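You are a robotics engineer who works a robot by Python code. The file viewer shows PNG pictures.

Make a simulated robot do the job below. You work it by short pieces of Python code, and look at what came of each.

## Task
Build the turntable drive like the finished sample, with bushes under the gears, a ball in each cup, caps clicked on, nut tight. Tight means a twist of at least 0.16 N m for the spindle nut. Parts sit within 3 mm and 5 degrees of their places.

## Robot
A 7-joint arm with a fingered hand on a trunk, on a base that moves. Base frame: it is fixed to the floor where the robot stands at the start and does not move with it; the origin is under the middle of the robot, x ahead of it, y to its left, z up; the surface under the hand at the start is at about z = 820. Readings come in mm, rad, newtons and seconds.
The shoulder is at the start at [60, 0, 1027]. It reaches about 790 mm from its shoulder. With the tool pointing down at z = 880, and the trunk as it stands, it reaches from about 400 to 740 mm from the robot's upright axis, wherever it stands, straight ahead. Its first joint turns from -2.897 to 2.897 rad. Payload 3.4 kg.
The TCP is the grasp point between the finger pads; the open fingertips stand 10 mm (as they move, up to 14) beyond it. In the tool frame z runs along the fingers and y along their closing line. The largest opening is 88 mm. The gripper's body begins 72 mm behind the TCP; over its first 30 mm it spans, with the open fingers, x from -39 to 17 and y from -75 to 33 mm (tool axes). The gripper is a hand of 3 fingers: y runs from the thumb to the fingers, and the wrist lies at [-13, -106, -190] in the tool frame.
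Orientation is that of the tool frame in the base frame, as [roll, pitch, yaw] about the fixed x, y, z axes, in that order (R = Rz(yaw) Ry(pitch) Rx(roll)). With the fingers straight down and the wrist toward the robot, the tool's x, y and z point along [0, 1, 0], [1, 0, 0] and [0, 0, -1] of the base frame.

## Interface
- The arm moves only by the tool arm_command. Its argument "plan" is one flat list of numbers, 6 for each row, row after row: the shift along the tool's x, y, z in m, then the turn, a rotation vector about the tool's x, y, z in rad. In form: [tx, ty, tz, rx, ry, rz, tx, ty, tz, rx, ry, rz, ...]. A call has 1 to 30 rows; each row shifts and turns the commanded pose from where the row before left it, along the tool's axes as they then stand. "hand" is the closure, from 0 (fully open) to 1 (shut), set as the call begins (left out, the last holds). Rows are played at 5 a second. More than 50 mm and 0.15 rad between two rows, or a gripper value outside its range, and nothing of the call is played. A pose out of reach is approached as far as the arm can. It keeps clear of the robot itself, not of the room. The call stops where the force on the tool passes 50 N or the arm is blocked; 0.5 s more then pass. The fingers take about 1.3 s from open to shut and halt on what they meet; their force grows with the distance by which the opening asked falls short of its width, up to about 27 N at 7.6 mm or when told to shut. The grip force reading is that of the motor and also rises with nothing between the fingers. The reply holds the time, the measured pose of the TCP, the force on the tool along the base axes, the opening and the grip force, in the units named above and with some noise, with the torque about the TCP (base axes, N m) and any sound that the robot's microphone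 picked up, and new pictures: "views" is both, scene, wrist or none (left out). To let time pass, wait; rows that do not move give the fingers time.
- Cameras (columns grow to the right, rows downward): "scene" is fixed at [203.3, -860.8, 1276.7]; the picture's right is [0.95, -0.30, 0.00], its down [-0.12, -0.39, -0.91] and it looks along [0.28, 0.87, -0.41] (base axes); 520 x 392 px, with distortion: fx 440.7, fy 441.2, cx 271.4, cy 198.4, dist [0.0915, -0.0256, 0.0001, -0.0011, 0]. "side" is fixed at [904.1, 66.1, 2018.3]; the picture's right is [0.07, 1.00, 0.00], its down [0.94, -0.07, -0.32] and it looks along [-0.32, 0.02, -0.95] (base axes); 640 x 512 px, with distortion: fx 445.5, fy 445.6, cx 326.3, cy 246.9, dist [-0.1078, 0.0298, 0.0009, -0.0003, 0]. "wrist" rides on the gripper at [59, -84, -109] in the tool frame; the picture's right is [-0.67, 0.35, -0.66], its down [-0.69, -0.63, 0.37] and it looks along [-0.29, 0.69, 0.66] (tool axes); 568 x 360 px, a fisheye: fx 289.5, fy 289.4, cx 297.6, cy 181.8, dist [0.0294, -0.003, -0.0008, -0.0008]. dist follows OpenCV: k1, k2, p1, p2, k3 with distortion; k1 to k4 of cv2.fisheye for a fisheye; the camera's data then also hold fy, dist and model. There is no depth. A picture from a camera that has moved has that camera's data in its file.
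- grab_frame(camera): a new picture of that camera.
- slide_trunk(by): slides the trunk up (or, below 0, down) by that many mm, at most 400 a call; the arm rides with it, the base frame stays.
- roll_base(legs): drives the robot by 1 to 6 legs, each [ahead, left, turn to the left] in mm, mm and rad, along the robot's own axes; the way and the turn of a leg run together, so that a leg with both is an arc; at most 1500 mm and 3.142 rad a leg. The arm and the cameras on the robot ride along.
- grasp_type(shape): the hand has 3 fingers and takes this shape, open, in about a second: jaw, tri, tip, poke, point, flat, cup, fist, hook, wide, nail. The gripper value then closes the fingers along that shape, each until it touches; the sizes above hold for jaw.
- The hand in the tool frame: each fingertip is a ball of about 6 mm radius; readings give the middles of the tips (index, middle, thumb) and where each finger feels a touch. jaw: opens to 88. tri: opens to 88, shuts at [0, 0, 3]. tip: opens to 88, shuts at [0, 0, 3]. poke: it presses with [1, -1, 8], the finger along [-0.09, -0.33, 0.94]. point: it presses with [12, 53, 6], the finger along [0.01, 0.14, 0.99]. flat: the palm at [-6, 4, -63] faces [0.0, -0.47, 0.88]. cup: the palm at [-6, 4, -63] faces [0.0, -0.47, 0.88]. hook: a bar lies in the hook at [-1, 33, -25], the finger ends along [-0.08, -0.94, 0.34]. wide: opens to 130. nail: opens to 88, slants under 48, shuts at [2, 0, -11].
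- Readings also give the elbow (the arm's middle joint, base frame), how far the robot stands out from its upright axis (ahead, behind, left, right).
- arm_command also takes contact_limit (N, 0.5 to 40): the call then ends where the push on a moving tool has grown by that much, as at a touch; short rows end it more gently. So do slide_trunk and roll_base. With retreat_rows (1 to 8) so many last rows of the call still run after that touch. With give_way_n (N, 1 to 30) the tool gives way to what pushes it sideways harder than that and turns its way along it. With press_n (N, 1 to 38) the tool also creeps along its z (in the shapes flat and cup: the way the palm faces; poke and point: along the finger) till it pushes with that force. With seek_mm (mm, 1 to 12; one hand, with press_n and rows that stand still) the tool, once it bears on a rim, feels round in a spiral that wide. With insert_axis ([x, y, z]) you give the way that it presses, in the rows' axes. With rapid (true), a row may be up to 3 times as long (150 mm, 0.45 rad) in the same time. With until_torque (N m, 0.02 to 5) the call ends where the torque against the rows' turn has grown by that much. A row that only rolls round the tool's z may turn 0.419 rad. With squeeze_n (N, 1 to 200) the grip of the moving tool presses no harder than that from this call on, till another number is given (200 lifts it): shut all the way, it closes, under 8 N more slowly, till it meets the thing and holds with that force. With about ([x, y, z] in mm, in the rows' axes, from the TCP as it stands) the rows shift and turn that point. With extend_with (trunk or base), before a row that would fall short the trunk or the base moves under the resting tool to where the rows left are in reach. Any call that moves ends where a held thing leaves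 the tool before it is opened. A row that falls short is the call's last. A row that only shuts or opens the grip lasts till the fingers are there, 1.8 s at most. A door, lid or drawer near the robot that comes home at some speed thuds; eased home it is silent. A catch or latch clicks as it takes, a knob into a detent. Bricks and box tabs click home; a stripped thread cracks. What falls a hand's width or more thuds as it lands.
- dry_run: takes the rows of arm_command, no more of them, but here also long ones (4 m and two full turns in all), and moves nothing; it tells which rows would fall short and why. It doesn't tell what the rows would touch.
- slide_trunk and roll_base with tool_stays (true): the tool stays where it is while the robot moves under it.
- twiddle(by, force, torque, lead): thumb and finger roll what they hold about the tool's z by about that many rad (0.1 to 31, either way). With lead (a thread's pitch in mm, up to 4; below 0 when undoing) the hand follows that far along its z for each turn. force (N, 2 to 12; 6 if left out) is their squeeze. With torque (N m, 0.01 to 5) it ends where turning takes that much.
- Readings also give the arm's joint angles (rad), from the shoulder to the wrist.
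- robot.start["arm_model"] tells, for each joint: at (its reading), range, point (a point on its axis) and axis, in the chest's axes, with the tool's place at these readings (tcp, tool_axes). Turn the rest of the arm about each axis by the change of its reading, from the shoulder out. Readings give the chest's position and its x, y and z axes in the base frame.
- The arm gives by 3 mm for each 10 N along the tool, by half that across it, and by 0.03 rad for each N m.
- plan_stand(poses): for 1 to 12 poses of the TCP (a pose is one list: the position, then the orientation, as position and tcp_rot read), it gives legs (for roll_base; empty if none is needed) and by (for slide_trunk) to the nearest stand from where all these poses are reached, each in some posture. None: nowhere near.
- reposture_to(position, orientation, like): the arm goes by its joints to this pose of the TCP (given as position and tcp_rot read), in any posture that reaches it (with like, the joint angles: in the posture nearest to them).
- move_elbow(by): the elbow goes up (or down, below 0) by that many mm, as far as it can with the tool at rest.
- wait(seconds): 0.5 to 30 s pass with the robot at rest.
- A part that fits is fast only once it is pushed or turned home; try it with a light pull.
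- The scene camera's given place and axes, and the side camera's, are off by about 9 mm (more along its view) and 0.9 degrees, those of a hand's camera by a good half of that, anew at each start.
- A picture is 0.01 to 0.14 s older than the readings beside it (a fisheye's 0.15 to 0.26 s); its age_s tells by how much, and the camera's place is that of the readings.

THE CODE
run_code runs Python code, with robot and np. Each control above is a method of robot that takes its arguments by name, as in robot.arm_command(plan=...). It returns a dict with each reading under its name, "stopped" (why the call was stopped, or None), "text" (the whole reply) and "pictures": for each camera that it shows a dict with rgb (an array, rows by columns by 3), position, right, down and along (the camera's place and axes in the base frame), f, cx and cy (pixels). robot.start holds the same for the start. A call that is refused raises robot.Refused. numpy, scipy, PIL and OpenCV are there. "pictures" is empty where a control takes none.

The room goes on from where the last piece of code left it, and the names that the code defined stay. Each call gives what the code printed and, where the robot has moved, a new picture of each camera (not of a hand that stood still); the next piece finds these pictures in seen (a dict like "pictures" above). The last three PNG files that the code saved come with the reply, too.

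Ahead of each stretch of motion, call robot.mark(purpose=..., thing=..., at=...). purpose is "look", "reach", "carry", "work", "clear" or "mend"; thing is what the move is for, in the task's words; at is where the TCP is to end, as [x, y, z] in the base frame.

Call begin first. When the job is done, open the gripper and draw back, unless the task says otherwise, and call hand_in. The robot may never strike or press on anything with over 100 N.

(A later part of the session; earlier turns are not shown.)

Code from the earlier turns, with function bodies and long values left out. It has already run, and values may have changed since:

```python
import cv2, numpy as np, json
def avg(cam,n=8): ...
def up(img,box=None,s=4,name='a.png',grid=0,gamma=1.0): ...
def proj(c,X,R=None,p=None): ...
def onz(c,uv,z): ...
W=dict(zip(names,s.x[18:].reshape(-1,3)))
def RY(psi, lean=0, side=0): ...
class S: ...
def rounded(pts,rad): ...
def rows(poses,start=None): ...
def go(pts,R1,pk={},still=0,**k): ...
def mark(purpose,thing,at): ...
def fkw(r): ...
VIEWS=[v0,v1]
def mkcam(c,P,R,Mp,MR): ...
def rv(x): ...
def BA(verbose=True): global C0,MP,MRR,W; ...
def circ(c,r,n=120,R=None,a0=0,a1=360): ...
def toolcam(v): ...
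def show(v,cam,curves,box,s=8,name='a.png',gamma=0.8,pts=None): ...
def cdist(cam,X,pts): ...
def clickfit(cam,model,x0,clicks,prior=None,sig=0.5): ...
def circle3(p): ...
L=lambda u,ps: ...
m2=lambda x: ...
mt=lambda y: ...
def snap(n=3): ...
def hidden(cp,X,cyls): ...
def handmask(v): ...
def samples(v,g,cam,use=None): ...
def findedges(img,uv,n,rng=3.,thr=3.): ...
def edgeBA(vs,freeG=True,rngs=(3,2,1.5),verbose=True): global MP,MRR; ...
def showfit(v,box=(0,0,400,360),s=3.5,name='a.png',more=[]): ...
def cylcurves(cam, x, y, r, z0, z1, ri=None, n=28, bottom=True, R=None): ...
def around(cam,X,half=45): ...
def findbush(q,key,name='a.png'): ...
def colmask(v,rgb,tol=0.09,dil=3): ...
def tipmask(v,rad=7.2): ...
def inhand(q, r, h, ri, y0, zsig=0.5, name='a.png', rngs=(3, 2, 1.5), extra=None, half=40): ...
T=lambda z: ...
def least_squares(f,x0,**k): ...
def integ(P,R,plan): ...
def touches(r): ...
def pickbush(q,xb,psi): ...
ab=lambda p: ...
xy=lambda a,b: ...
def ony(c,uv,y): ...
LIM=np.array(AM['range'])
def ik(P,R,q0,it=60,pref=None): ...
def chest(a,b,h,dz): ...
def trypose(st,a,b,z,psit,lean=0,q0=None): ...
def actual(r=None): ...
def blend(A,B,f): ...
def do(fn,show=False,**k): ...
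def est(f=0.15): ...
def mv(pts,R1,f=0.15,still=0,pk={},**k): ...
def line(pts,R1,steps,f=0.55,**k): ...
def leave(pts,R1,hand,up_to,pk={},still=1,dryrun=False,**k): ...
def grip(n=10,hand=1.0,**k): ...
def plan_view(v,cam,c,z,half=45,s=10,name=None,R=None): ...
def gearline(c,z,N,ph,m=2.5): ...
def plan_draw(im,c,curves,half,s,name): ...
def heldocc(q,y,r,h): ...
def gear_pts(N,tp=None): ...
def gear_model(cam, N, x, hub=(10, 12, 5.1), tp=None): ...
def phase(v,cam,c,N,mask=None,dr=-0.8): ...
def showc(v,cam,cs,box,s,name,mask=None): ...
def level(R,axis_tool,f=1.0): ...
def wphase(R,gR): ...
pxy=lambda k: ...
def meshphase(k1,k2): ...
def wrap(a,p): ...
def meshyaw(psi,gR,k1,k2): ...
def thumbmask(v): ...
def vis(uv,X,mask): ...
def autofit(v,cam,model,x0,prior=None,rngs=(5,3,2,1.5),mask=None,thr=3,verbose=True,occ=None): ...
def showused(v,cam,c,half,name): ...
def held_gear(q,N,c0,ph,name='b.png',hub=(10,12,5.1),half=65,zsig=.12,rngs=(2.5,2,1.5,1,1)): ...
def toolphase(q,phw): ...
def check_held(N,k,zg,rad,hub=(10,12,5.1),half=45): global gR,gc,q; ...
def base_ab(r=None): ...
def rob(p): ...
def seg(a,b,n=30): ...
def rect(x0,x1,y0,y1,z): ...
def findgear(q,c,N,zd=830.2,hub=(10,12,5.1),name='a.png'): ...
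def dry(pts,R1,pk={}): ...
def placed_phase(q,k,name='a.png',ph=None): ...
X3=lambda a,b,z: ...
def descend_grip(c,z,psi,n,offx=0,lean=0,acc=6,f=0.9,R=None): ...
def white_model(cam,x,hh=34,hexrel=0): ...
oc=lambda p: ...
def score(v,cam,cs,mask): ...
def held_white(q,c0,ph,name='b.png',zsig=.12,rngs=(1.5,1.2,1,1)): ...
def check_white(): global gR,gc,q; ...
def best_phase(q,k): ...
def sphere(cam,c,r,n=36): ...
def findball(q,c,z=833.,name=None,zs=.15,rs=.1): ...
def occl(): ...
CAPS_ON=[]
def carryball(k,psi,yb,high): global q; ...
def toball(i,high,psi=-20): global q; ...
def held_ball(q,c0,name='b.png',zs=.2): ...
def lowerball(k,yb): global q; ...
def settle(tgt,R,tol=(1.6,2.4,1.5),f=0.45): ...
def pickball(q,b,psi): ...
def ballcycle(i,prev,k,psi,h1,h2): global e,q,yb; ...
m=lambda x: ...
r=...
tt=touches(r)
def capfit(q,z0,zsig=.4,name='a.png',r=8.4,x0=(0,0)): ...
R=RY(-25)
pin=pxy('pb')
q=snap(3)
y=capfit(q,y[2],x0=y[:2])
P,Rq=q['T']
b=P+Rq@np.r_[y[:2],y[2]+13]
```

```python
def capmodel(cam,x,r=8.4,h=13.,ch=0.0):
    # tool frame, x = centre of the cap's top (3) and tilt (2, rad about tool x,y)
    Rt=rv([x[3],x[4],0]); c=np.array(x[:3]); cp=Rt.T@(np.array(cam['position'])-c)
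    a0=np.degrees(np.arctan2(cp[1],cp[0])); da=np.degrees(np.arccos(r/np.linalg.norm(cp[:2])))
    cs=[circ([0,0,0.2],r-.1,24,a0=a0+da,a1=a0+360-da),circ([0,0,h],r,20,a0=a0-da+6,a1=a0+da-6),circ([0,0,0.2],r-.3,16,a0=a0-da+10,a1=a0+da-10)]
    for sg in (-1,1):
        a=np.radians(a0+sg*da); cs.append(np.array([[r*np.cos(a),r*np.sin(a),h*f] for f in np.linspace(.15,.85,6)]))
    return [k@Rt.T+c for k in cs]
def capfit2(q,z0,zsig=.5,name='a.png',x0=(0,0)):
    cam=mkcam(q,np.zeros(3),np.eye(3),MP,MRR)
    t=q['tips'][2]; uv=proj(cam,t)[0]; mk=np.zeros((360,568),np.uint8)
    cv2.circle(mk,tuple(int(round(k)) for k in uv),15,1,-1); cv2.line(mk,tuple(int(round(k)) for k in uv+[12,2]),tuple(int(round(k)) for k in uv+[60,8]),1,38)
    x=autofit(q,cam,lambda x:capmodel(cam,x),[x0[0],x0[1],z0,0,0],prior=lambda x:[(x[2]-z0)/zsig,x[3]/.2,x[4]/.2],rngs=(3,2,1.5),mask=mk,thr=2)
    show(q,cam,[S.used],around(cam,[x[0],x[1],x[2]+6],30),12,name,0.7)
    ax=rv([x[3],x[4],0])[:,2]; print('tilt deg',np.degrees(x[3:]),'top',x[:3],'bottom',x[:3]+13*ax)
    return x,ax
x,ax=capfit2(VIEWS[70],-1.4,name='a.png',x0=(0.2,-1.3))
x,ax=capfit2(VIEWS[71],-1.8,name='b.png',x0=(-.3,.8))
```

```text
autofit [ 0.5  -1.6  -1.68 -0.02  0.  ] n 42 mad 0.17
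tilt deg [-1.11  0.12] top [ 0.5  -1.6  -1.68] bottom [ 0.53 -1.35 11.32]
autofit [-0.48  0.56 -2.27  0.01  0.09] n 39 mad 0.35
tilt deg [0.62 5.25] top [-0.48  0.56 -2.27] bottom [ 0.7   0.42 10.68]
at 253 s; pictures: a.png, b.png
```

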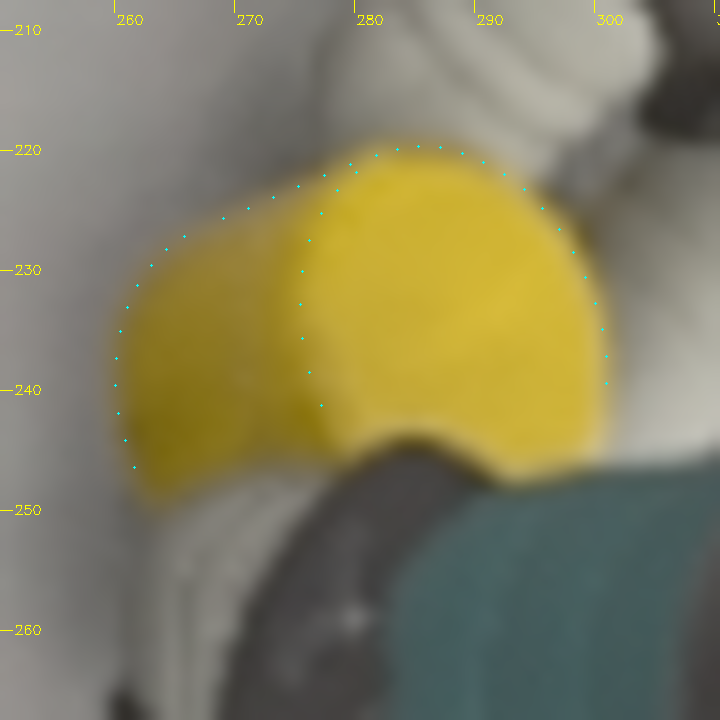

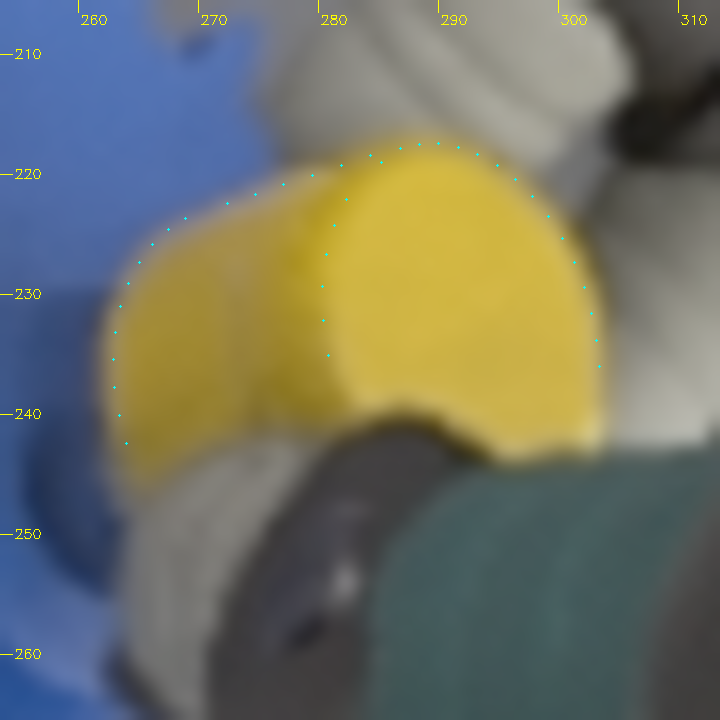

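```python
q=VIEWS[-1]; P,Rq=q['T']; off=x[:3]+13*ax; off[2]=11.0
print('bottom now',P+Rq@off, pin)
R=level(RY(-25),-ax,0.7); print(R@ax)
r=line([T(901.5),T(896)],R,[2,3],f=0.6,contact_limit=6)
print(r['text'])
q=snap(2); x,ax=capfit2(q,-2.0,x0=x[:2]); q['extra']=occl()+heldocc(q,x,8.4,13); edgeBA([q],freeG=False)
P,Rq=q['T']; b=P+Rq@(x[:3]+13*ax); print('cap bottom',b,'err',b[:2]-pin,'axis',Rq@ax)
```

```text
bottom now [444.09  40.92 903.08] [442.46  40.65]
[ 0.01  0.03 -1.  ]
t 255.0 P [442.3  39.4 907.5] yaw -25.2 z [-0.018, -0.059, -0.998] F [0.5, -1.2, 0.3] T [-0.02, 0.01, 0.0] gap 9.2 grip 10.0 stop: None
    touch: [[5.1, 8.4, 2.4], [-6.0, 5.4, 2.6], [0.2, -7.3, 2.6]] | joints allow a turn about the tool's z of: [3.142, -6.283]
    act-cmd [-0.54 -0.13 -1.09]
    aim [442.01  40.86 907.02] act-aim [-0.43 -0.45  0.14]
t: 255.0
position: [442.3, 39.4, 907.5]
tcp_rot: [3.133, 0.061, 1.13]
wrist_force: [0.5, -1.2, 0.3]
torque: [-0.02, 0.01, 0.0]
finger_gap: 9.2
grip_force: 10.0
shape: jaw
fingertips: [[5.2, 11.0, 2.4], [-8.9, 7.3, 3.3], [0.3, -12.1, 1.4]]
touch: [[5.1, 8.4, 2.4], [-6.0, 5.4, 2.6], [0.2, -7.3, 2.6]]
joint angles: [-0.59, 0.367, -0.696, 2.272, -1.18, 0.206, 1.759]
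elbow: [140.2, 109.2, 1330.3]
joints allow a turn about the tool's z of: [3.142, -6.283]
trunk travel left (down, up): [-571.0, 19.0]
robot x, y, heading: [-16.5, 21.6, 0.229]
stands out: [488.0, 278.0, 271.0, 281.0]
chest position: [-16.4, 25.4, 1096.9]
chest axes: [[0.9739, 0.2268, 0.0003], [-0.2268, 0.9739, -0.0005], [-0.0004, 0.0004, 1.0]]
view 72 meas [442.3  39.4 907.5] fk [441.95  41.43 907.01] cam [441.35  40.31 906.08]
autofit [-0.41  0.46 -2.51  0.04  0.1 ] n 40 mad 0.26
tilt deg [2.22 5.57] top [-0.41  0.46 -2.51] bottom [ 0.85 -0.04 10.42]
n 102 mad 0.28 D [0.46 0.5  0.57 0.01 0.06 0.07] T [442.33  40.89 907.43]
cap bottom [442.44  41.06 896.99] err [-0.03  0.41] axis [-0.01  0.05 -1.  ]
at 255 s; pictures: scene, wrist, side, a.png
```

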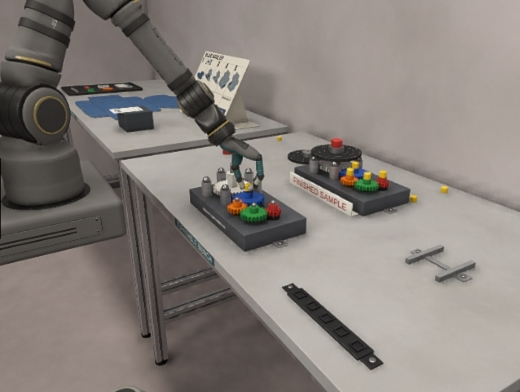

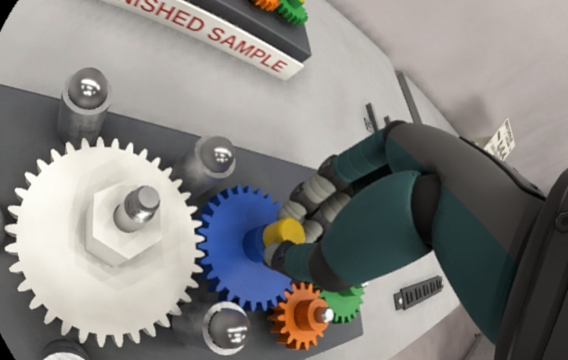

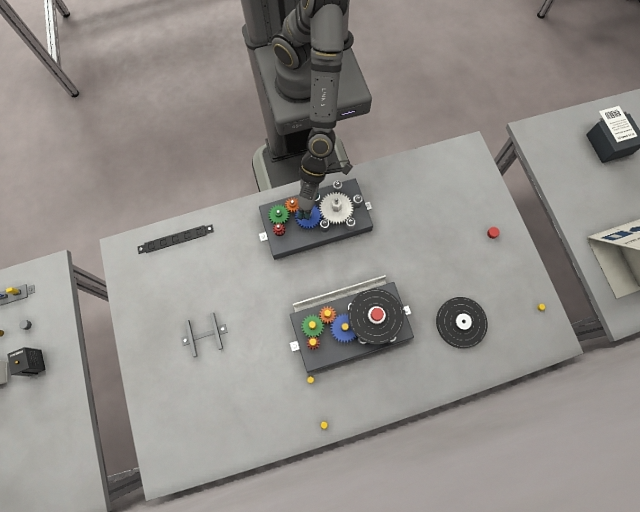

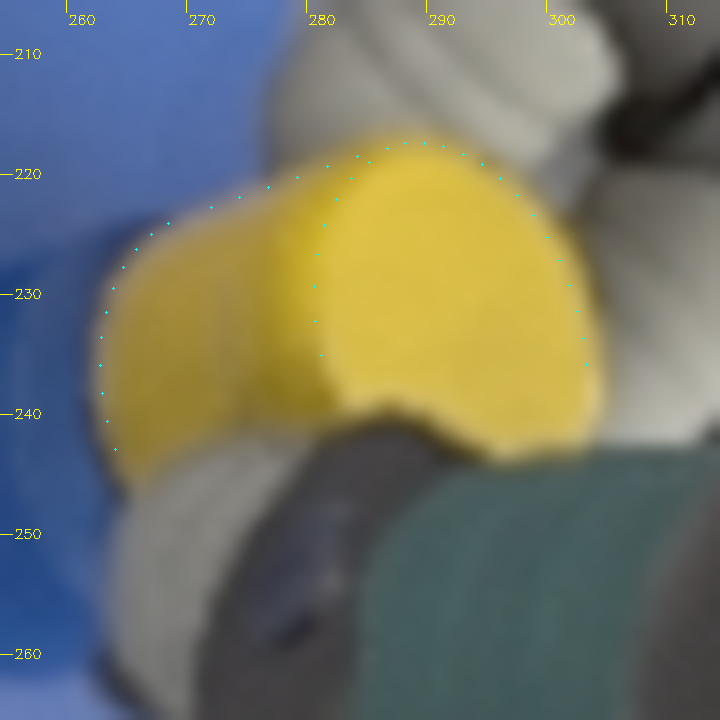

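```python
mark('work','press the first cap home',T(892))
def down(d,n,**k):
    Rq=S.cmd[1]; v=Rq.T@np.array([0,0,-d/n/1000.])
    return do('arm_command',plan=[float(t) for t in np.r_[v,0,0,0]]*n,**k)
r=down(9,5,contact_limit=12)
print(r['text'].split('joint angles')[0]); print([k for k in r if k not in S.last or 'sound' in k or 'heard' in k])
q=snap(2); x,ax=capfit2(q,-2.0,zsig=1.5,x0=x[:2]); q['extra']=occl()+heldocc(q,x,8.4,13); edgeBA([q],freeG=False)
P,Rq=q['T']; b=P+Rq@(x[:3]+13*ax); print('cap bottom',b,'err',b[:2]-pin,'axis',Rq@ax)
```

```text
t 256.5 P [442.9  40.2 902.2] yaw -25.2 z [-0.017, -0.059, -0.998] F [1.2, -0.3, 8.7] T [-0.01, 0.02, 0.03] gap 10.1 grip 10.0 stop: None
    touch: [[3.4, 7.4, 3.4], [-7.1, 3.7, 3.7], [-0.5, -7.9, 1.9]] | joints allow a turn about the tool's z of: [3.142, 0.0]
    act-cmd [ 0.68 -0.25  3.  ]
t: 256.5
position: [442.9, 40.2, 902.2]
tcp_rot: [3.132, 0.061, 1.131]
wrist_force: [1.2, -0.3, 8.7]
torque: [-0.01, 0.02, 0.03]
finger_gap: 10.1
grip_force: 10.0
shape: jaw
fingertips: [[5.3, 10.2, 3.4], [-9.7, 6.8, 3.3], [-1.4, -12.3, 1.9]]
touch: [[3.4, 7.4, 3.4], [-7.1, 3.7, 3.7], [-0.5, -7.9, 1.9]]

[]
view 73 meas [442.9  40.2 902.2] fk [443.62  40.34 902.16] cam [440.4   40.76 900.81]
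autofit [ 0.93 -2.67 -6.74 -0.15  0.  ] n 41 mad 0.20
tilt deg [-8.31  0.07] top [ 0.93 -2.67 -6.74] bottom [ 0.95 -0.79  6.13]
n 91 mad 0.23 D [ 0.26  0.42 -0.41 -0.02  0.05  0.05] T [442.57  40.86 901.32]
cap bottom [442.14  41.68 895.14] err [-0.32  1.04] axis [ 0.11 -0.12 -0.99]
at 257 s; pictures: scene, wrist, side, a.png
```

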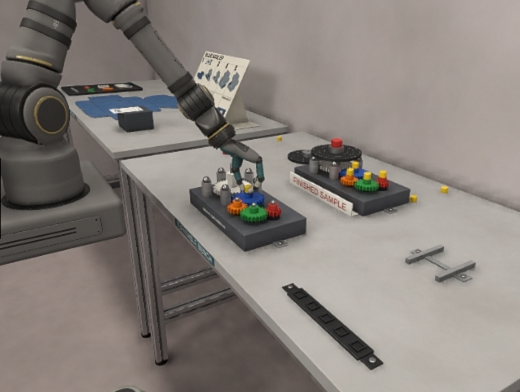

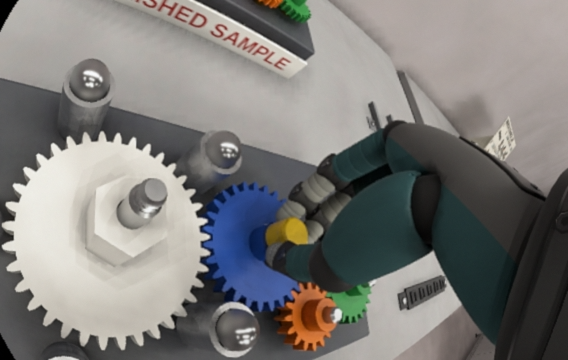

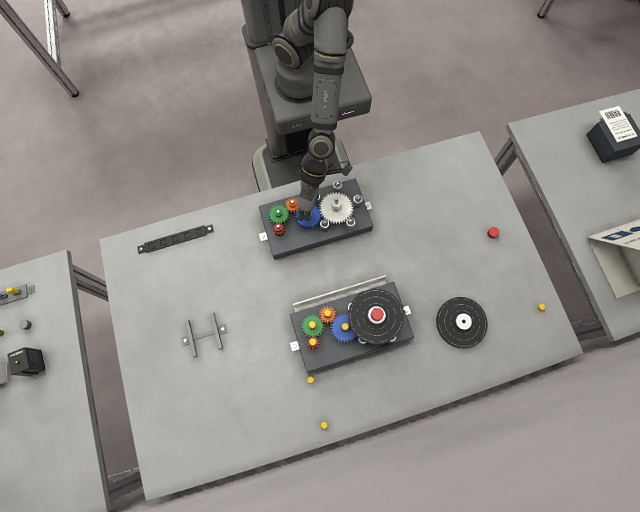

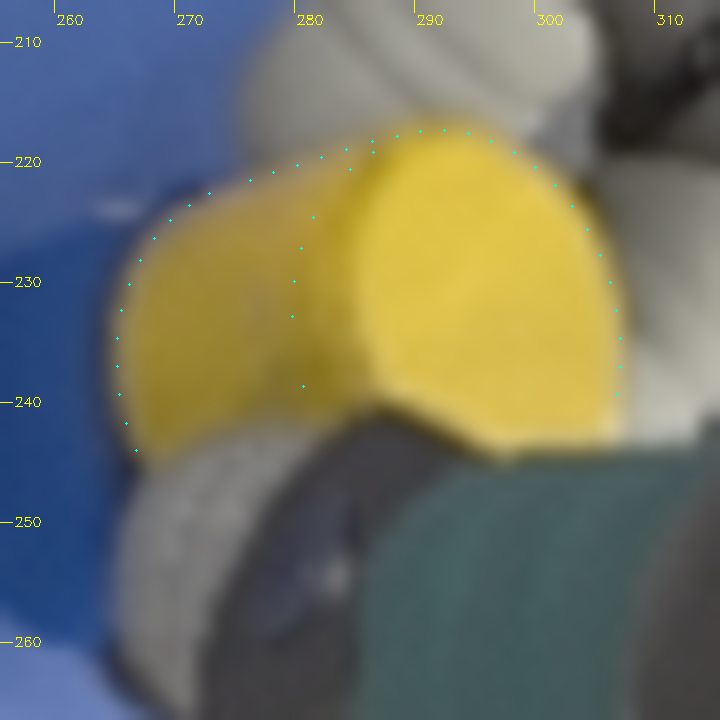

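```python
q=VIEWS[-1]
def capfit3(q,x0,zsig=3,name='a.png',rngs=(2.5,1.5,1.2)):
    cam=mkcam(q,np.zeros(3),np.eye(3),MP,MRR); z0=x0[2]
    t=q['tips'][2]; uv=proj(cam,t)[0]; mk=np.zeros((360,568),np.uint8)
    cv2.circle(mk,tuple(int(round(k)) for k in uv),15,1,-1); cv2.line(mk,tuple(int(round(k)) for k in uv+[12,2]),tuple(int(round(k)) for k in uv+[60,8]),1,38)
    x=autofit(q,cam,lambda x:capmodel(cam,x),x0,prior=lambda x:[(x[2]-z0)/zsig,x[3]/.3,x[4]/.3],rngs=rngs,mask=mk,thr=2)
    show(q,cam,[S.used],around(cam,[x[0],x[1],x[2]+6],30),12,name,0.7)
    ax=rv([x[3],x[4],0])[:,2]; P,Rq=q['T']; print('tilt deg',np.degrees(x[3:]),'top',x[:3],'| base top',P+Rq@x[:3],'bottom',P+Rq@(x[:3]+13*ax),'axis',Rq@ax)
    return x,ax
x,ax=capfit3(q,[-1.2,1,-4,0.1,0.15],zsig=1.5)
up(q['f32'],(225,195,335,275),9,'b.png',10,0.7)
s=avg('scene',6); up(s['f32'],(225,165,280,215),16,'c.png',10,0.8)
```

```text
autofit [ 0.32 -2.47 -8.05  0.04  0.15] n 43 mad 0.21
tilt deg [2.15 8.59] top [ 0.32 -2.47 -8.05] | base top [440.62  42.67 909.32] bottom [440.76  43.87 896.37] axis [ 0.01  0.09 -1.  ]
at 257 s; pictures: a.png, b.png, c.png
```

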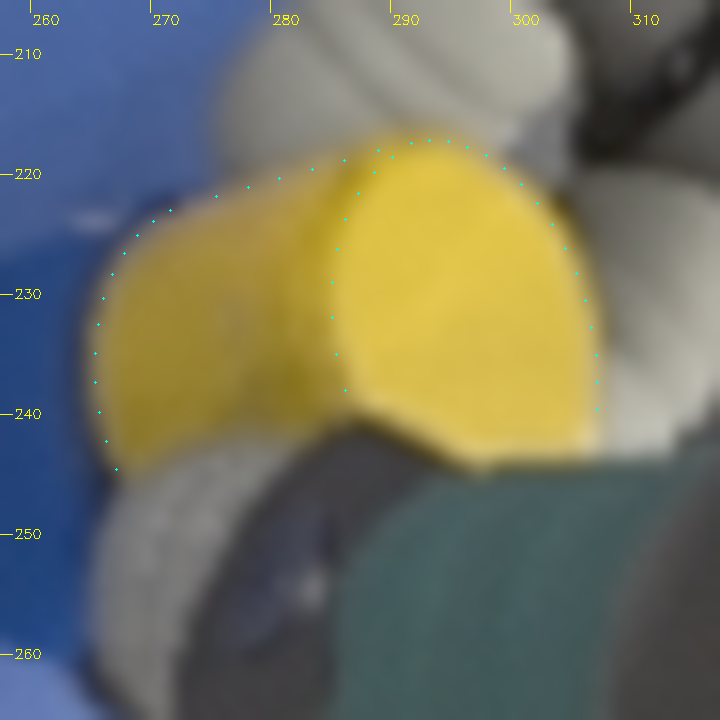

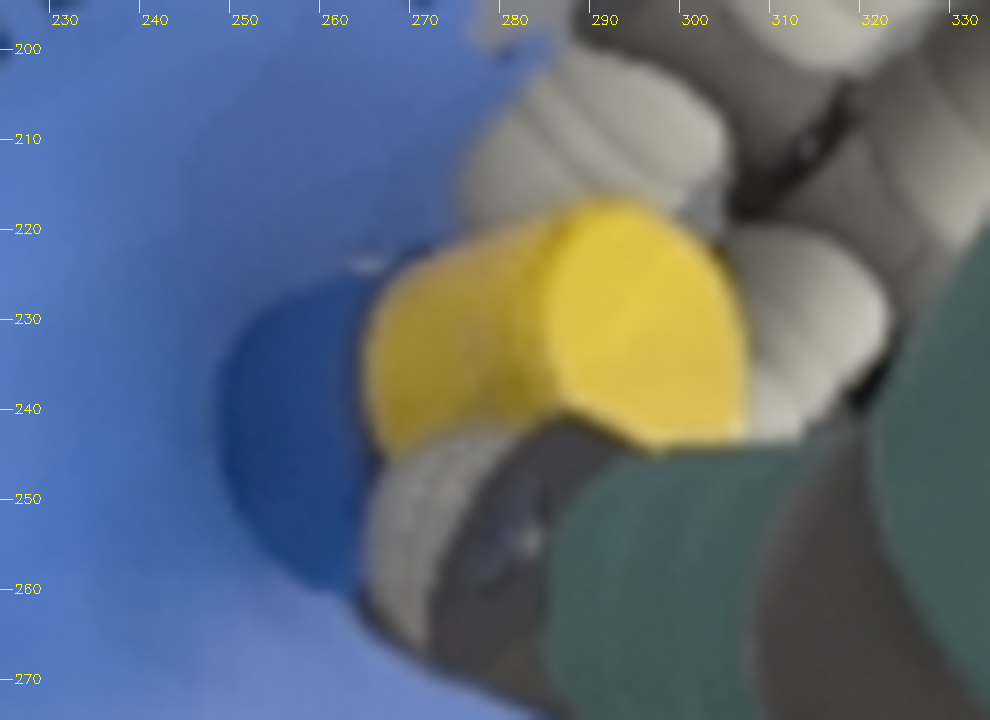

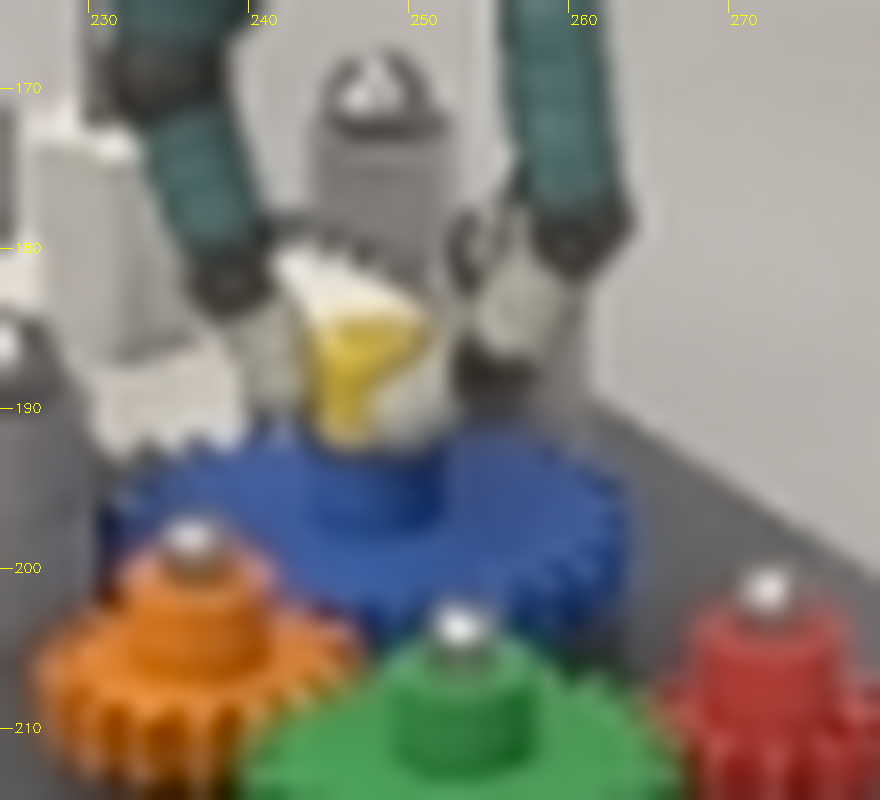

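```python
r=down(8,4,contact_limit=12,squeeze_n=22,hand=1.0)
print(r['text'].split('joint angles')[0]); print([ (k,r[k]) for k in r if 'sound' in k or 'heard' in k])
q=snap(2); q['extra']=occl()+heldocc(q,[0,0,-4],8.4,13); edgeBA([q],freeG=False)
up(q['f32'],(225,195,335,275),9,'b.png',10,0.7)
```

```text
t 258.0 P [441.7  42.3 900.6] yaw -24.9 z [-0.018, -0.059, -0.998] F [-3.1, 4.1, 6.9] T [-0.03, -0.02, 0.03] gap 7.1 grip 21.4 stop: stopped in row 4: the force on the tool changed by as much as was asked; the commanded pose now lies on the row's line, as far along as the tool got
    touch: [[4.8, 6.2, 3.5], [-6.3, 5.7, 4.4], [0.2, -7.4, 0.8]] | joints allow a turn about the tool's z of: [3.142, -6.283] | heard: snap | stopped in row 4: the force on the tool changed by as much as was asked; the commanded pose now lies on the row's line, as far along as the tool got
    cmd reset; act-cmd [-0.8   1.37  9.46]
t: 258.0
position: [441.7, 42.3, 900.6]
tcp_rot: [3.133, 0.061, 1.135]
wrist_force: [-3.1, 4.1, 6.9]
torque: [-0.03, -0.02, 0.03]
finger_gap: 7.1
grip_force: 21.4
shape: jaw
fingertips: [[7.7, 6.9, 3.3], [-9.7, 6.8, 3.3], [1.1, -10.1, 1.6]]
touch: [[4.8, 6.2, 3.5], [-6.3, 5.7, 4.4], [0.2, -7.4, 0.8]]

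[('heard', 'snap')]
view 74 meas [441.7  42.3 900.6] fk [441.86  41.48 900.68] cam [440.82  41.15 899.39]
n 90 mad 0.20 D [ 0.81  0.16 -0.58 -0.02  0.04  0.03] T [442.27  41.8  899.64]
at 258 s; pictures: scene, wrist, side, b.png
```

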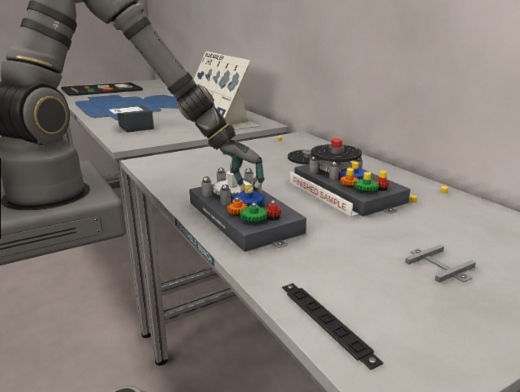

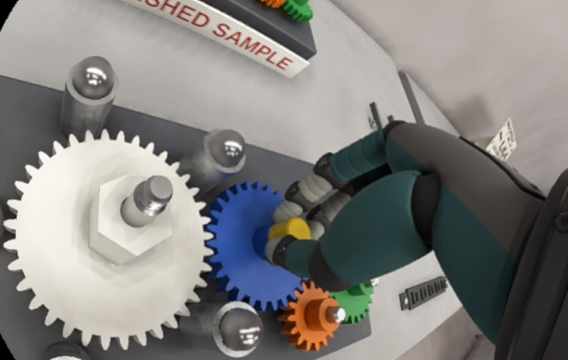

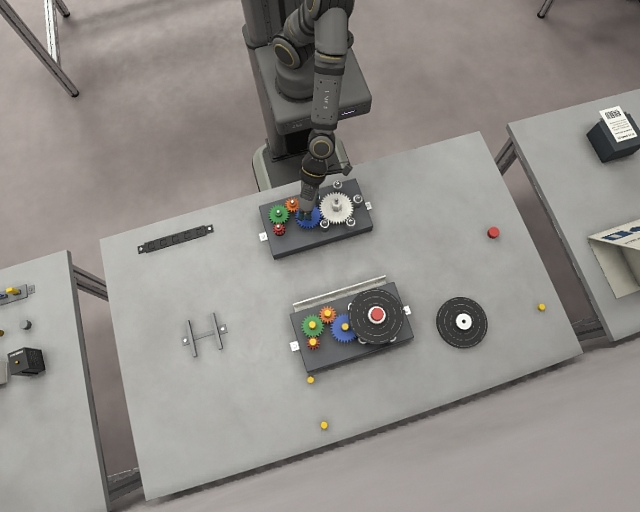

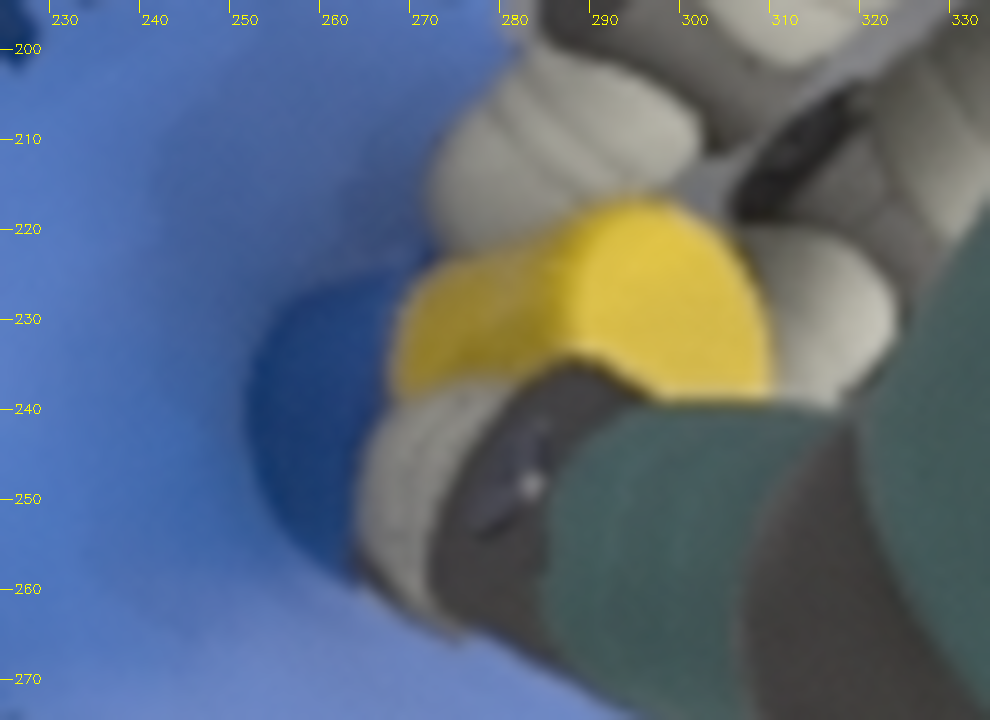

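```python
mark('work','light pull on the first cap',actual()[0]+[0,0,1.5])
r=down(-3.6,2)
r2=robot.grab_frame(camera='wrist'); print(r2['wrist_force'],r2['position'])
q=snap(2); up(q['f32'],(225,195,335,275),9,'b.png',10,0.7)
```

```text
t 258.7 P [444.4  41.4 901.6] yaw -24.9 z [-0.021, -0.058, -0.998] F [-3.3, 2.7, -2.3] T [0.04, -0.04, 0.01] gap 6.7 grip 21.9 stop: None
    touch: [[5.1, 6.4, 2.7], [-6.6, 6.6, 4.7], [0.6, -7.1, 1.2]] | joints allow a turn about the tool's z of: [3.142, -6.283]
    act-cmd [ 1.26 -0.5  -3.51]
Traceback (most recent call last):
  File "code95", line 3, in <module>
    r2=robot.grab_frame(camera='wrist'); print(r2['wrist_force'],r2['position'])
                                               ~~^^^^^^^^^^^^^^^
KeyError: 'wrist_force'
at 259 s; pictures: scene, wrist, side
```

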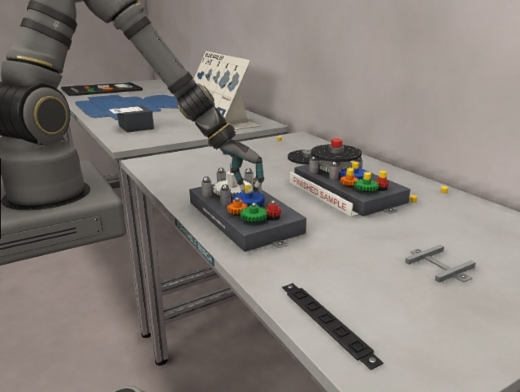

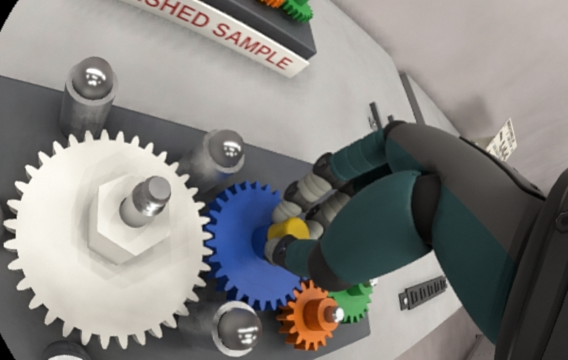

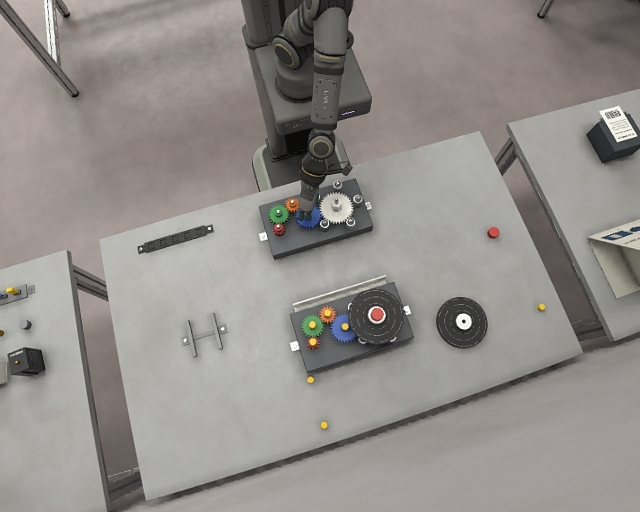

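```python
CAPS_ON.append('pb')
print(base_ab())
for k in ('pg','po','pr','ps','pb'): print(k,ab(pxy(k)))
for aA,bA in [(340,212),(355,212),(370,212),(370,200)]:
    st=chest(aA,bA,13.6,70); print('stand',aA,bA)
    for nm,a,b,z,ps,ln in [('K2',855,-185,831.5,-90,0),('K2',855,-185,831.5,-70,0),('K3',970,-185,831.5,-36,0),('K3',970,-185,831.5,-36,5),('K3',970,-185,831.5,-36,10),('K4',865,471,831.5,30,0),('Pl',835,244,835,0,0),('N',626,427,832,-15,0),('N',626,427,832,40,0)]:
        qq,e,el,d=trypose(st,a,b,z,ps,ln); print('  ',nm,ps,ln,'err %.1f'%e,'d %.0f'%d,qq)
print(LIM)
```

```text
(array([-10.53,  28.78]), np.float64(-0.48513499793094894), 1095.9, array([-11.06,  24.9 ]), np.float64(-0.4792664915041467), [488.0, 278.0, 271.0, 281.0])
pg [ 411.   -141.04]
po [394.58 -96.38]
pr [ 452.21 -151.81]
ps [439.26  15.47]
pb [439.62 -64.53]
stand 340 212
   K2 -90 0 err 0.0 d 535 [ 0.56  1.17 -0.04  1.   -0.77  0.75  1.52]
   K2 -70 0 err 0.0 d 512 [ 0.58  1.07 -0.09  1.19 -0.71  0.43  1.2 ]
   K3 -36 0 err 19.3 d 593 [ 0.63  1.65  0.01  0.09 -0.01  0.75  0.  ]
   K3 -36 5 err 7.6 d 579 [ 0.63  1.45  0.01  0.5  -0.01  0.46  0.01]
   K3 -36 10 err 0.0 d 565 [ 0.63  1.41 -0.    0.62 -0.    0.3   0.01]
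   K4 30 0 err 0.0 d 433 [-0.43  0.82  0.06  1.68  0.01 -0.   -0.08]
   Pl 0 0 err 0.0 d 337 [-0.1   0.59 -0.04  2.14  0.09 -0.23 -0.03]
   N -15 0 err 0.0 d 270 [-1.14  0.47 -0.05  2.42 -1.43  0.61  2.71]
   N 40 0 err 49.4 d 219 [-0.74  0.38 -0.01  2.55  0.04 -0.51 -0.01]
stand 355 212
   K2 -90 0 err 0.0 d 522 [ 0.57  1.11 -0.05  1.11 -0.8   0.7   1.56]
   K2 -70 0 err 0.0 d 500 [ 0.58  1.03 -0.12  1.28 -0.72  0.38  1.22]
   K3 -36 0 err 7.1 d 581 [ 0.64  1.65 -0.    0.1   0.01  0.75 -0.02]
   K3 -36 5 err 0.0 d 567 [ 0.64  1.4   0.    0.59  0.02  0.41 -0.03]
   K3 -36 10 err 0.0 d 554 [ 0.65  1.31  0.01  0.8   0.03  0.21 -0.04]
   K4 30 0 err 0.0 d 420 [-0.46  0.78  0.04  1.75 -0.   -0.04 -0.04]
   Pl 0 0 err 0.0 d 323 [-0.09  0.56 -0.03  2.2   0.1  -0.26 -0.03]
   N -15 0 err 0.0 d 264 [-1.19  0.46 -0.04  2.44 -1.4   0.63  2.74]
   N 40 0 err 78.2 d 208 [-0.8   0.35 -0.01  2.55  0.1  -0.53 -0.01]
stand 370 212
   K2 -90 0 err 0.0 d 510 [ 0.58  1.06 -0.06  1.21 -0.84  0.66  1.6 ]
   K2 -70 0 err 0.0 d 488 [ 0.56  0.99 -0.16  1.36 -0.71  0.33  1.23]
   K3 -36 0 err 0.0 d 569 [ 0.66  1.41  0.    0.53  0.03  0.55 -0.05]
   K3 -36 5 err 0.0 d 555 [ 0.66  1.3   0.01  0.78  0.05  0.33 -0.07]
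   K3 -36 10 err 0.0 d 542 [ 0.67  1.24  0.03  0.93  0.05  0.15 -0.09]
   K4 30 0 err 0.0 d 407 [-0.5   0.75  0.02  1.82 -0.01 -0.07 -0.01]
   Pl 0 0 err 0.0 d 308 [-0.09  0.53 -0.03  2.26  0.11 -0.3  -0.04]
   N -15 0 err 0.0 d 258 [-1.24  0.45 -0.04  2.46 -1.37  0.64  2.76]
   N 40 0 err 107.8 d 199 [-0.86  0.32 -0.02  2.55  0.17 -0.54 -0.02]
stand 370 200
   K2 -90 0 err 0.0 d 503 [ 0.56  1.04 -0.06  1.26 -0.85  0.65  1.64]
   K2 -70 0 err 0.0 d 481 [ 0.53  0.97 -0.18  1.41 -0.74  0.32  1.29]
   K3 -36 0 err 0.0 d 562 [ 0.64  1.34  0.    0.67  0.01  0.48 -0.02]
   K3 -36 5 err 0.0 d 548 [ 0.64  1.25  0.    0.87  0.02  0.29 -0.03]
   K3 -36 10 err 0.0 d 535 [ 0.65  1.21  0.02  1.    0.02  0.11 -0.04]
   K4 30 0 err 0.0 d 413 [-0.55  0.77 -0.02  1.79  0.   -0.06  0.02]
   Pl 0 0 err 0.0 d 309 [-0.15  0.53 -0.05  2.26  0.17 -0.29 -0.06]
   N -15 0 err 0.0 d 269 [-1.26  0.47 -0.04  2.42 -1.32  0.65  2.72]
   N 40 0 err 81.4 d 207 [-0.91  0.35 -0.02  2.55  0.21 -0.53 -0.03]
[[-2.86  2.86]
 [-1.47  2.06]
 [-2.57  2.57]
 [ 0.03  2.57]
 [-2.86  2.86]
 [-2.01  2.01]
 [-3.    3.  ]]
at 259 s; pictures: none, as the robot has not moved
```

```python
R2=RY(-95+13.6)
pts=[X3(455,-200,968),X3(474,-368,965)]
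leave(pts,R2,0.62,945,dryrun=True)
```

```text
14 every row is in reach
fingertips at the last pose, as now bent (base frame): [[556.0, -255.0, 962.0], [539.0, -257.0, 962.0], [547.0, -238.0, 963.0]]
at 259 s; pictures: scene, wrist, side
```

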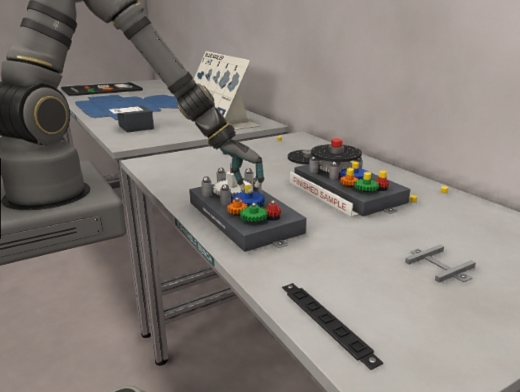

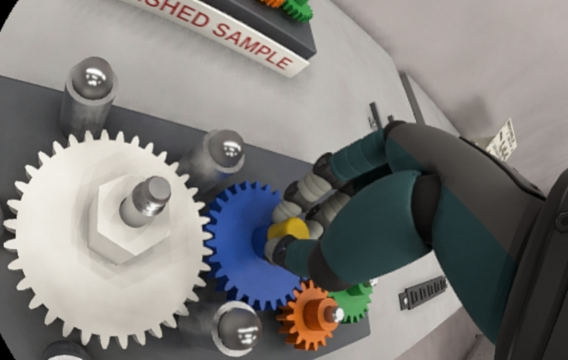

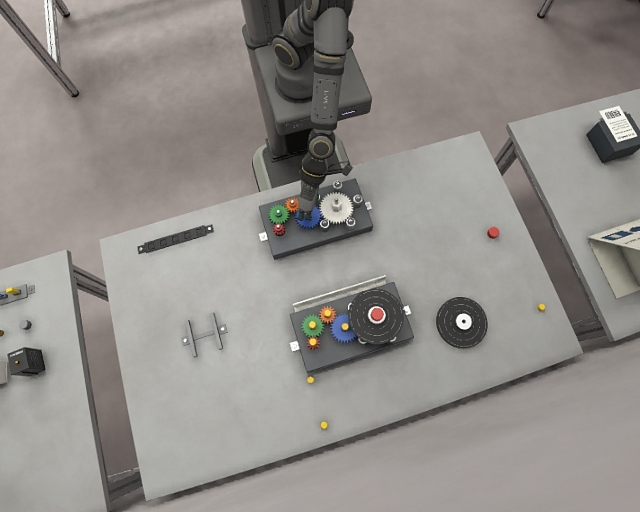

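```python
P=actual()[0]
mark('clear','first cap',P)
do('arm_command',plan=[0.]*6,hand=0.6)
mark('reach','second cap',[W['K2'][0],W['K2'][1],831.5])
mv([[P[0],P[1],948]]+pts,R2,f=0.5,hand=0.58)
r=do('roll_base',legs=[[156.,186.,0.008]]); print(base_ab())
```

```text
t 261.1 P [444.3  41.3 901.3] yaw -25.2 z [-0.021, -0.06, -0.998] F [-0.6, -0.7, -0.2] T [0.02, 0.04, 0.03] gap 36.4 grip 0.1 stop: None
    mean force: [-0.83, -0.34, 0.15] | joints allow a turn about the tool's z of: [3.142, -6.283]
    act-cmd [ 1.25 -0.21 -3.72]
t 264.6 P [ 548.4 -249.1  969.1] yaw -81.5 z [0.003, -0.002, -1.0] F [0.2, 0.2, -0.1] T [0.01, 0.03, 0.01] gap 37.3 grip 0.0 stop: None
    joints allow a turn about the tool's z of: [0.524, -2.094]
    act-cmd [ 0.67 -3.07  0.93]
    n 12 aim [ 547.24 -246.22  965.  ] act-aim [ 0.46 -2.8   2.85] q [0.307, 0.866, -0.492, 1.178, -0.257, 0.845, 1.215]
t 266.5 P [663.9 -26.7 966.9] yaw -80.7 z [0.001, -0.002, -1.0] F [0.5, 0.4, 0.3] T [0.03, 0.01, 0.01] gap 37.3 grip 0.0 stop: None
(array([148.06, 209.25]), np.float64(0.3931639425759439), 1097.9, array([151.85, 207.51]), np.float64(0.32287442167900515), [571.0, 264.0, 261.0, 448.0])
at 266 s; pictures: scene, wrist, side
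```

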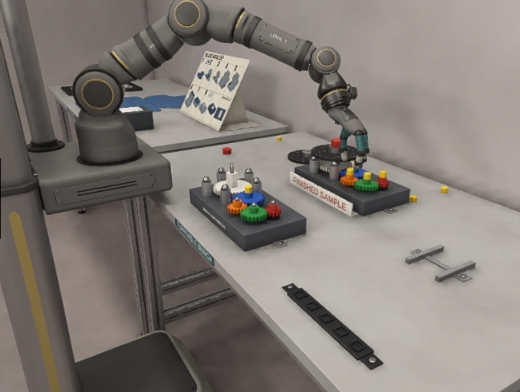

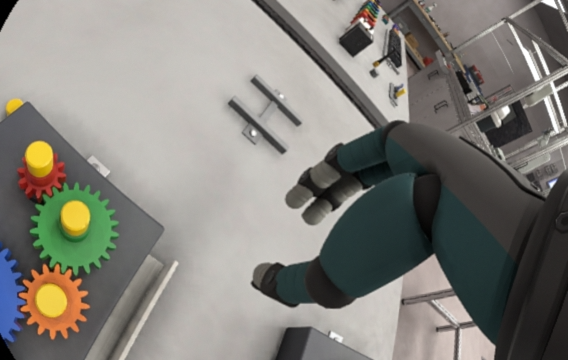

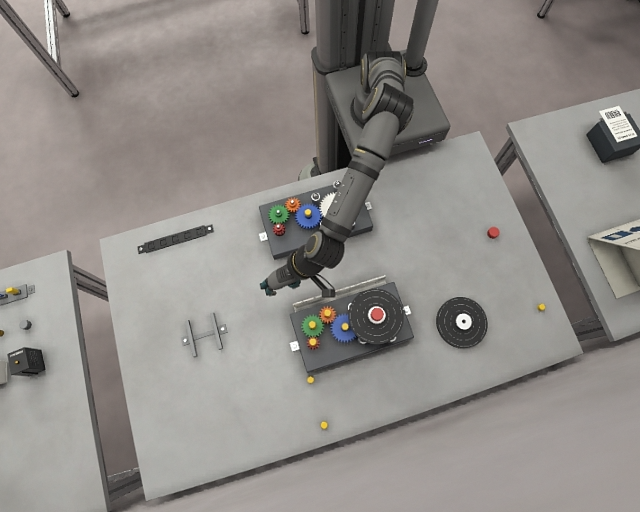

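```python
r=do('roll_base',legs=[[218.,2.,-0.005]],contact_limit=15); print(base_ab())
q=snap(3); K=W['K2']
show(q,q['cam'],cylcurves(q['cam'],K[0],K[1],8.4,820.3,833.3)+[np.array([W['sFR']])],around(q['cam'],K,60),7,'a.png')
```

```text
t 271.6 P [880.3  28.5 967.1] yaw -80.7 z [0.001, -0.002, -1.0] F [-0.1, 1.8, 0.1] T [0.02, -0.02, 0.0] gap 37.3 grip 0.0 stop: None
(array([374.19, 210.93]), np.float64(0.23335853072171275), 1096.5, array([375.45, 211.45]), np.float64(0.20828286265284035), [572.0, 260.0, 261.0, 448.0])
view 75 meas [880.3  28.5 967.1] fk [880.76  27.2  966.85] cam [878.2   27.17 966.98]
at 272 s; pictures: scene, wrist, side, a.png
```

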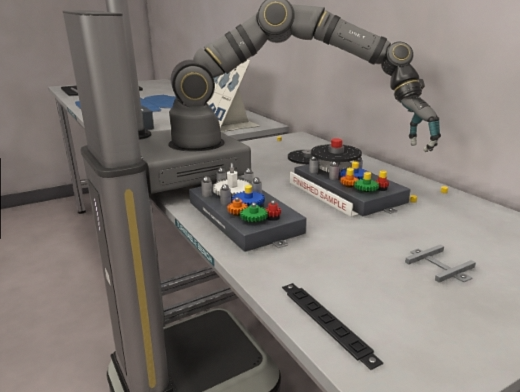

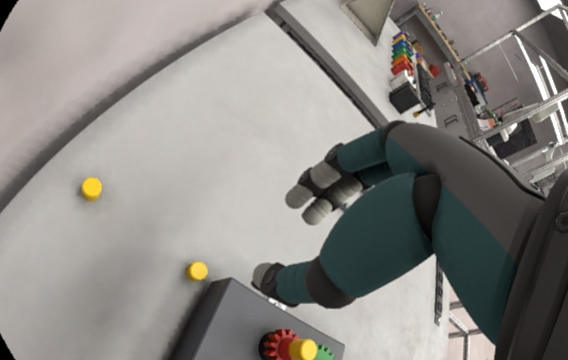

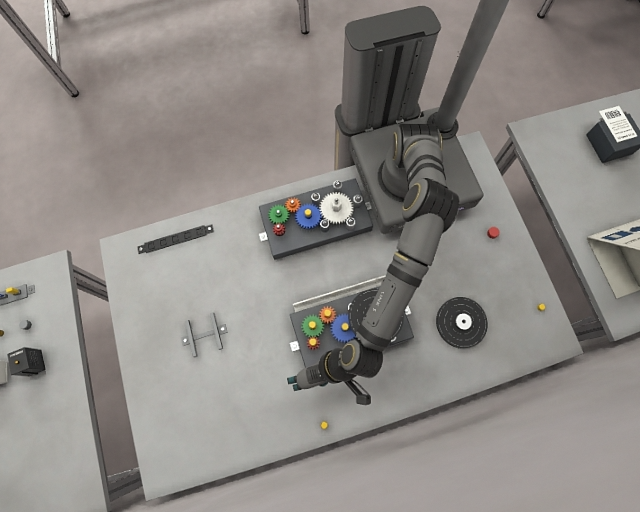

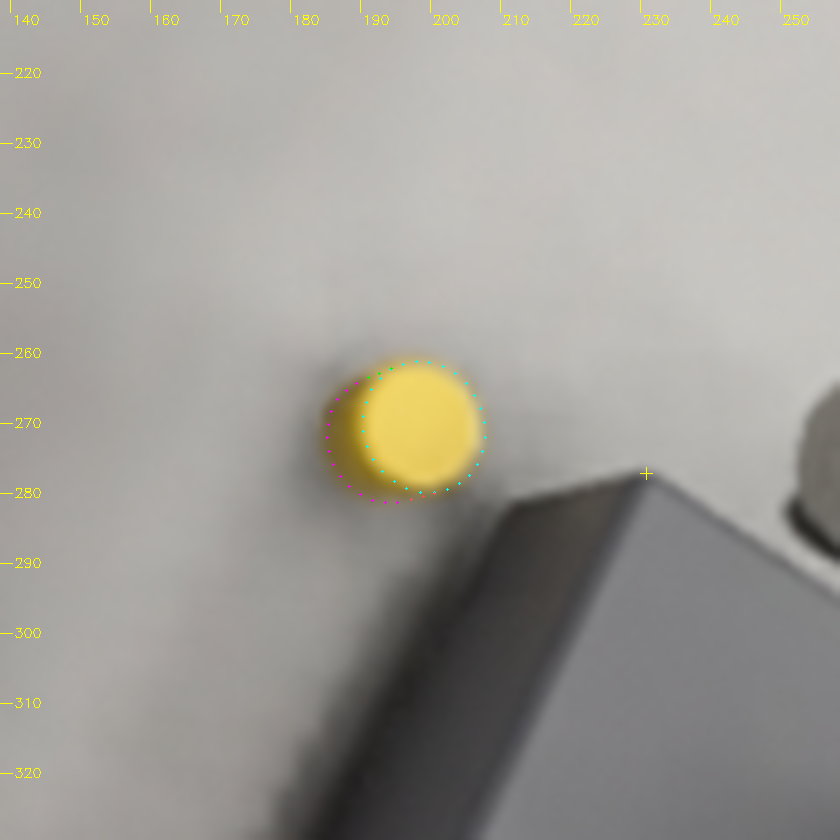

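```python
q=VIEWS[-1]; cam=q['cam']
def capon(q,K,name='a.png',half=30):
    cam=q['cam']; m=lambda x:cylcurves(cam,x[0],x[1],8.4,820.3,833.3,n=40)
    x=autofit(q,cam,m,[K[0],K[1]],mask=tipmask(q),rngs=(4,2.5,1.5,1.2)); show(q,cam,m(x),around(cam,np.r_[x,830],half),12,name); print(x,ab(x)); return x
k2=capon(q,W['K2']); k3=capon(q,W['K3'],'b.png')
print('corner top',ab(onz(cam,np.array([[230.8,276.5]]),859.6)[0]),'bottom',ab(onz(cam,np.array([[211,281.2]]),820.3)[0]))
```

```text
autofit [875.04  21.18] n 64 mad 0.31
[875.04  21.18] [ 855.48 -185.17]
autofit [987.89  48.96] n 63 mad 0.26
[987.89  48.96] [ 971.7  -184.71]
Traceback (most recent call last):
  File "code100", line 6, in <module>
    print('corner top',ab(onz(cam,np.array([[230.8,276.5]]),859.6)[0]),'bottom',ab(onz(cam,np.array([[211,281.2]]),820.3)[0]))
                       ~~^^^^^^^^^^^^^^^^^^^^^^^^^^^^^^^^^^^^^^^^^^^^^
  File "code32", line 3, in <lambda>
    ab=lambda p:np.array([np.array(p)[:2]@NA,np.array(p)[:2]@NB]); xy=lambda a,b:a*NA+b*NB
                          ~~~~~~~~~~~^^^^
IndexError: too many indices for array: array is 0-dimensional, but 1 were indexed
at 272 s; pictures: a.png, b.png
```

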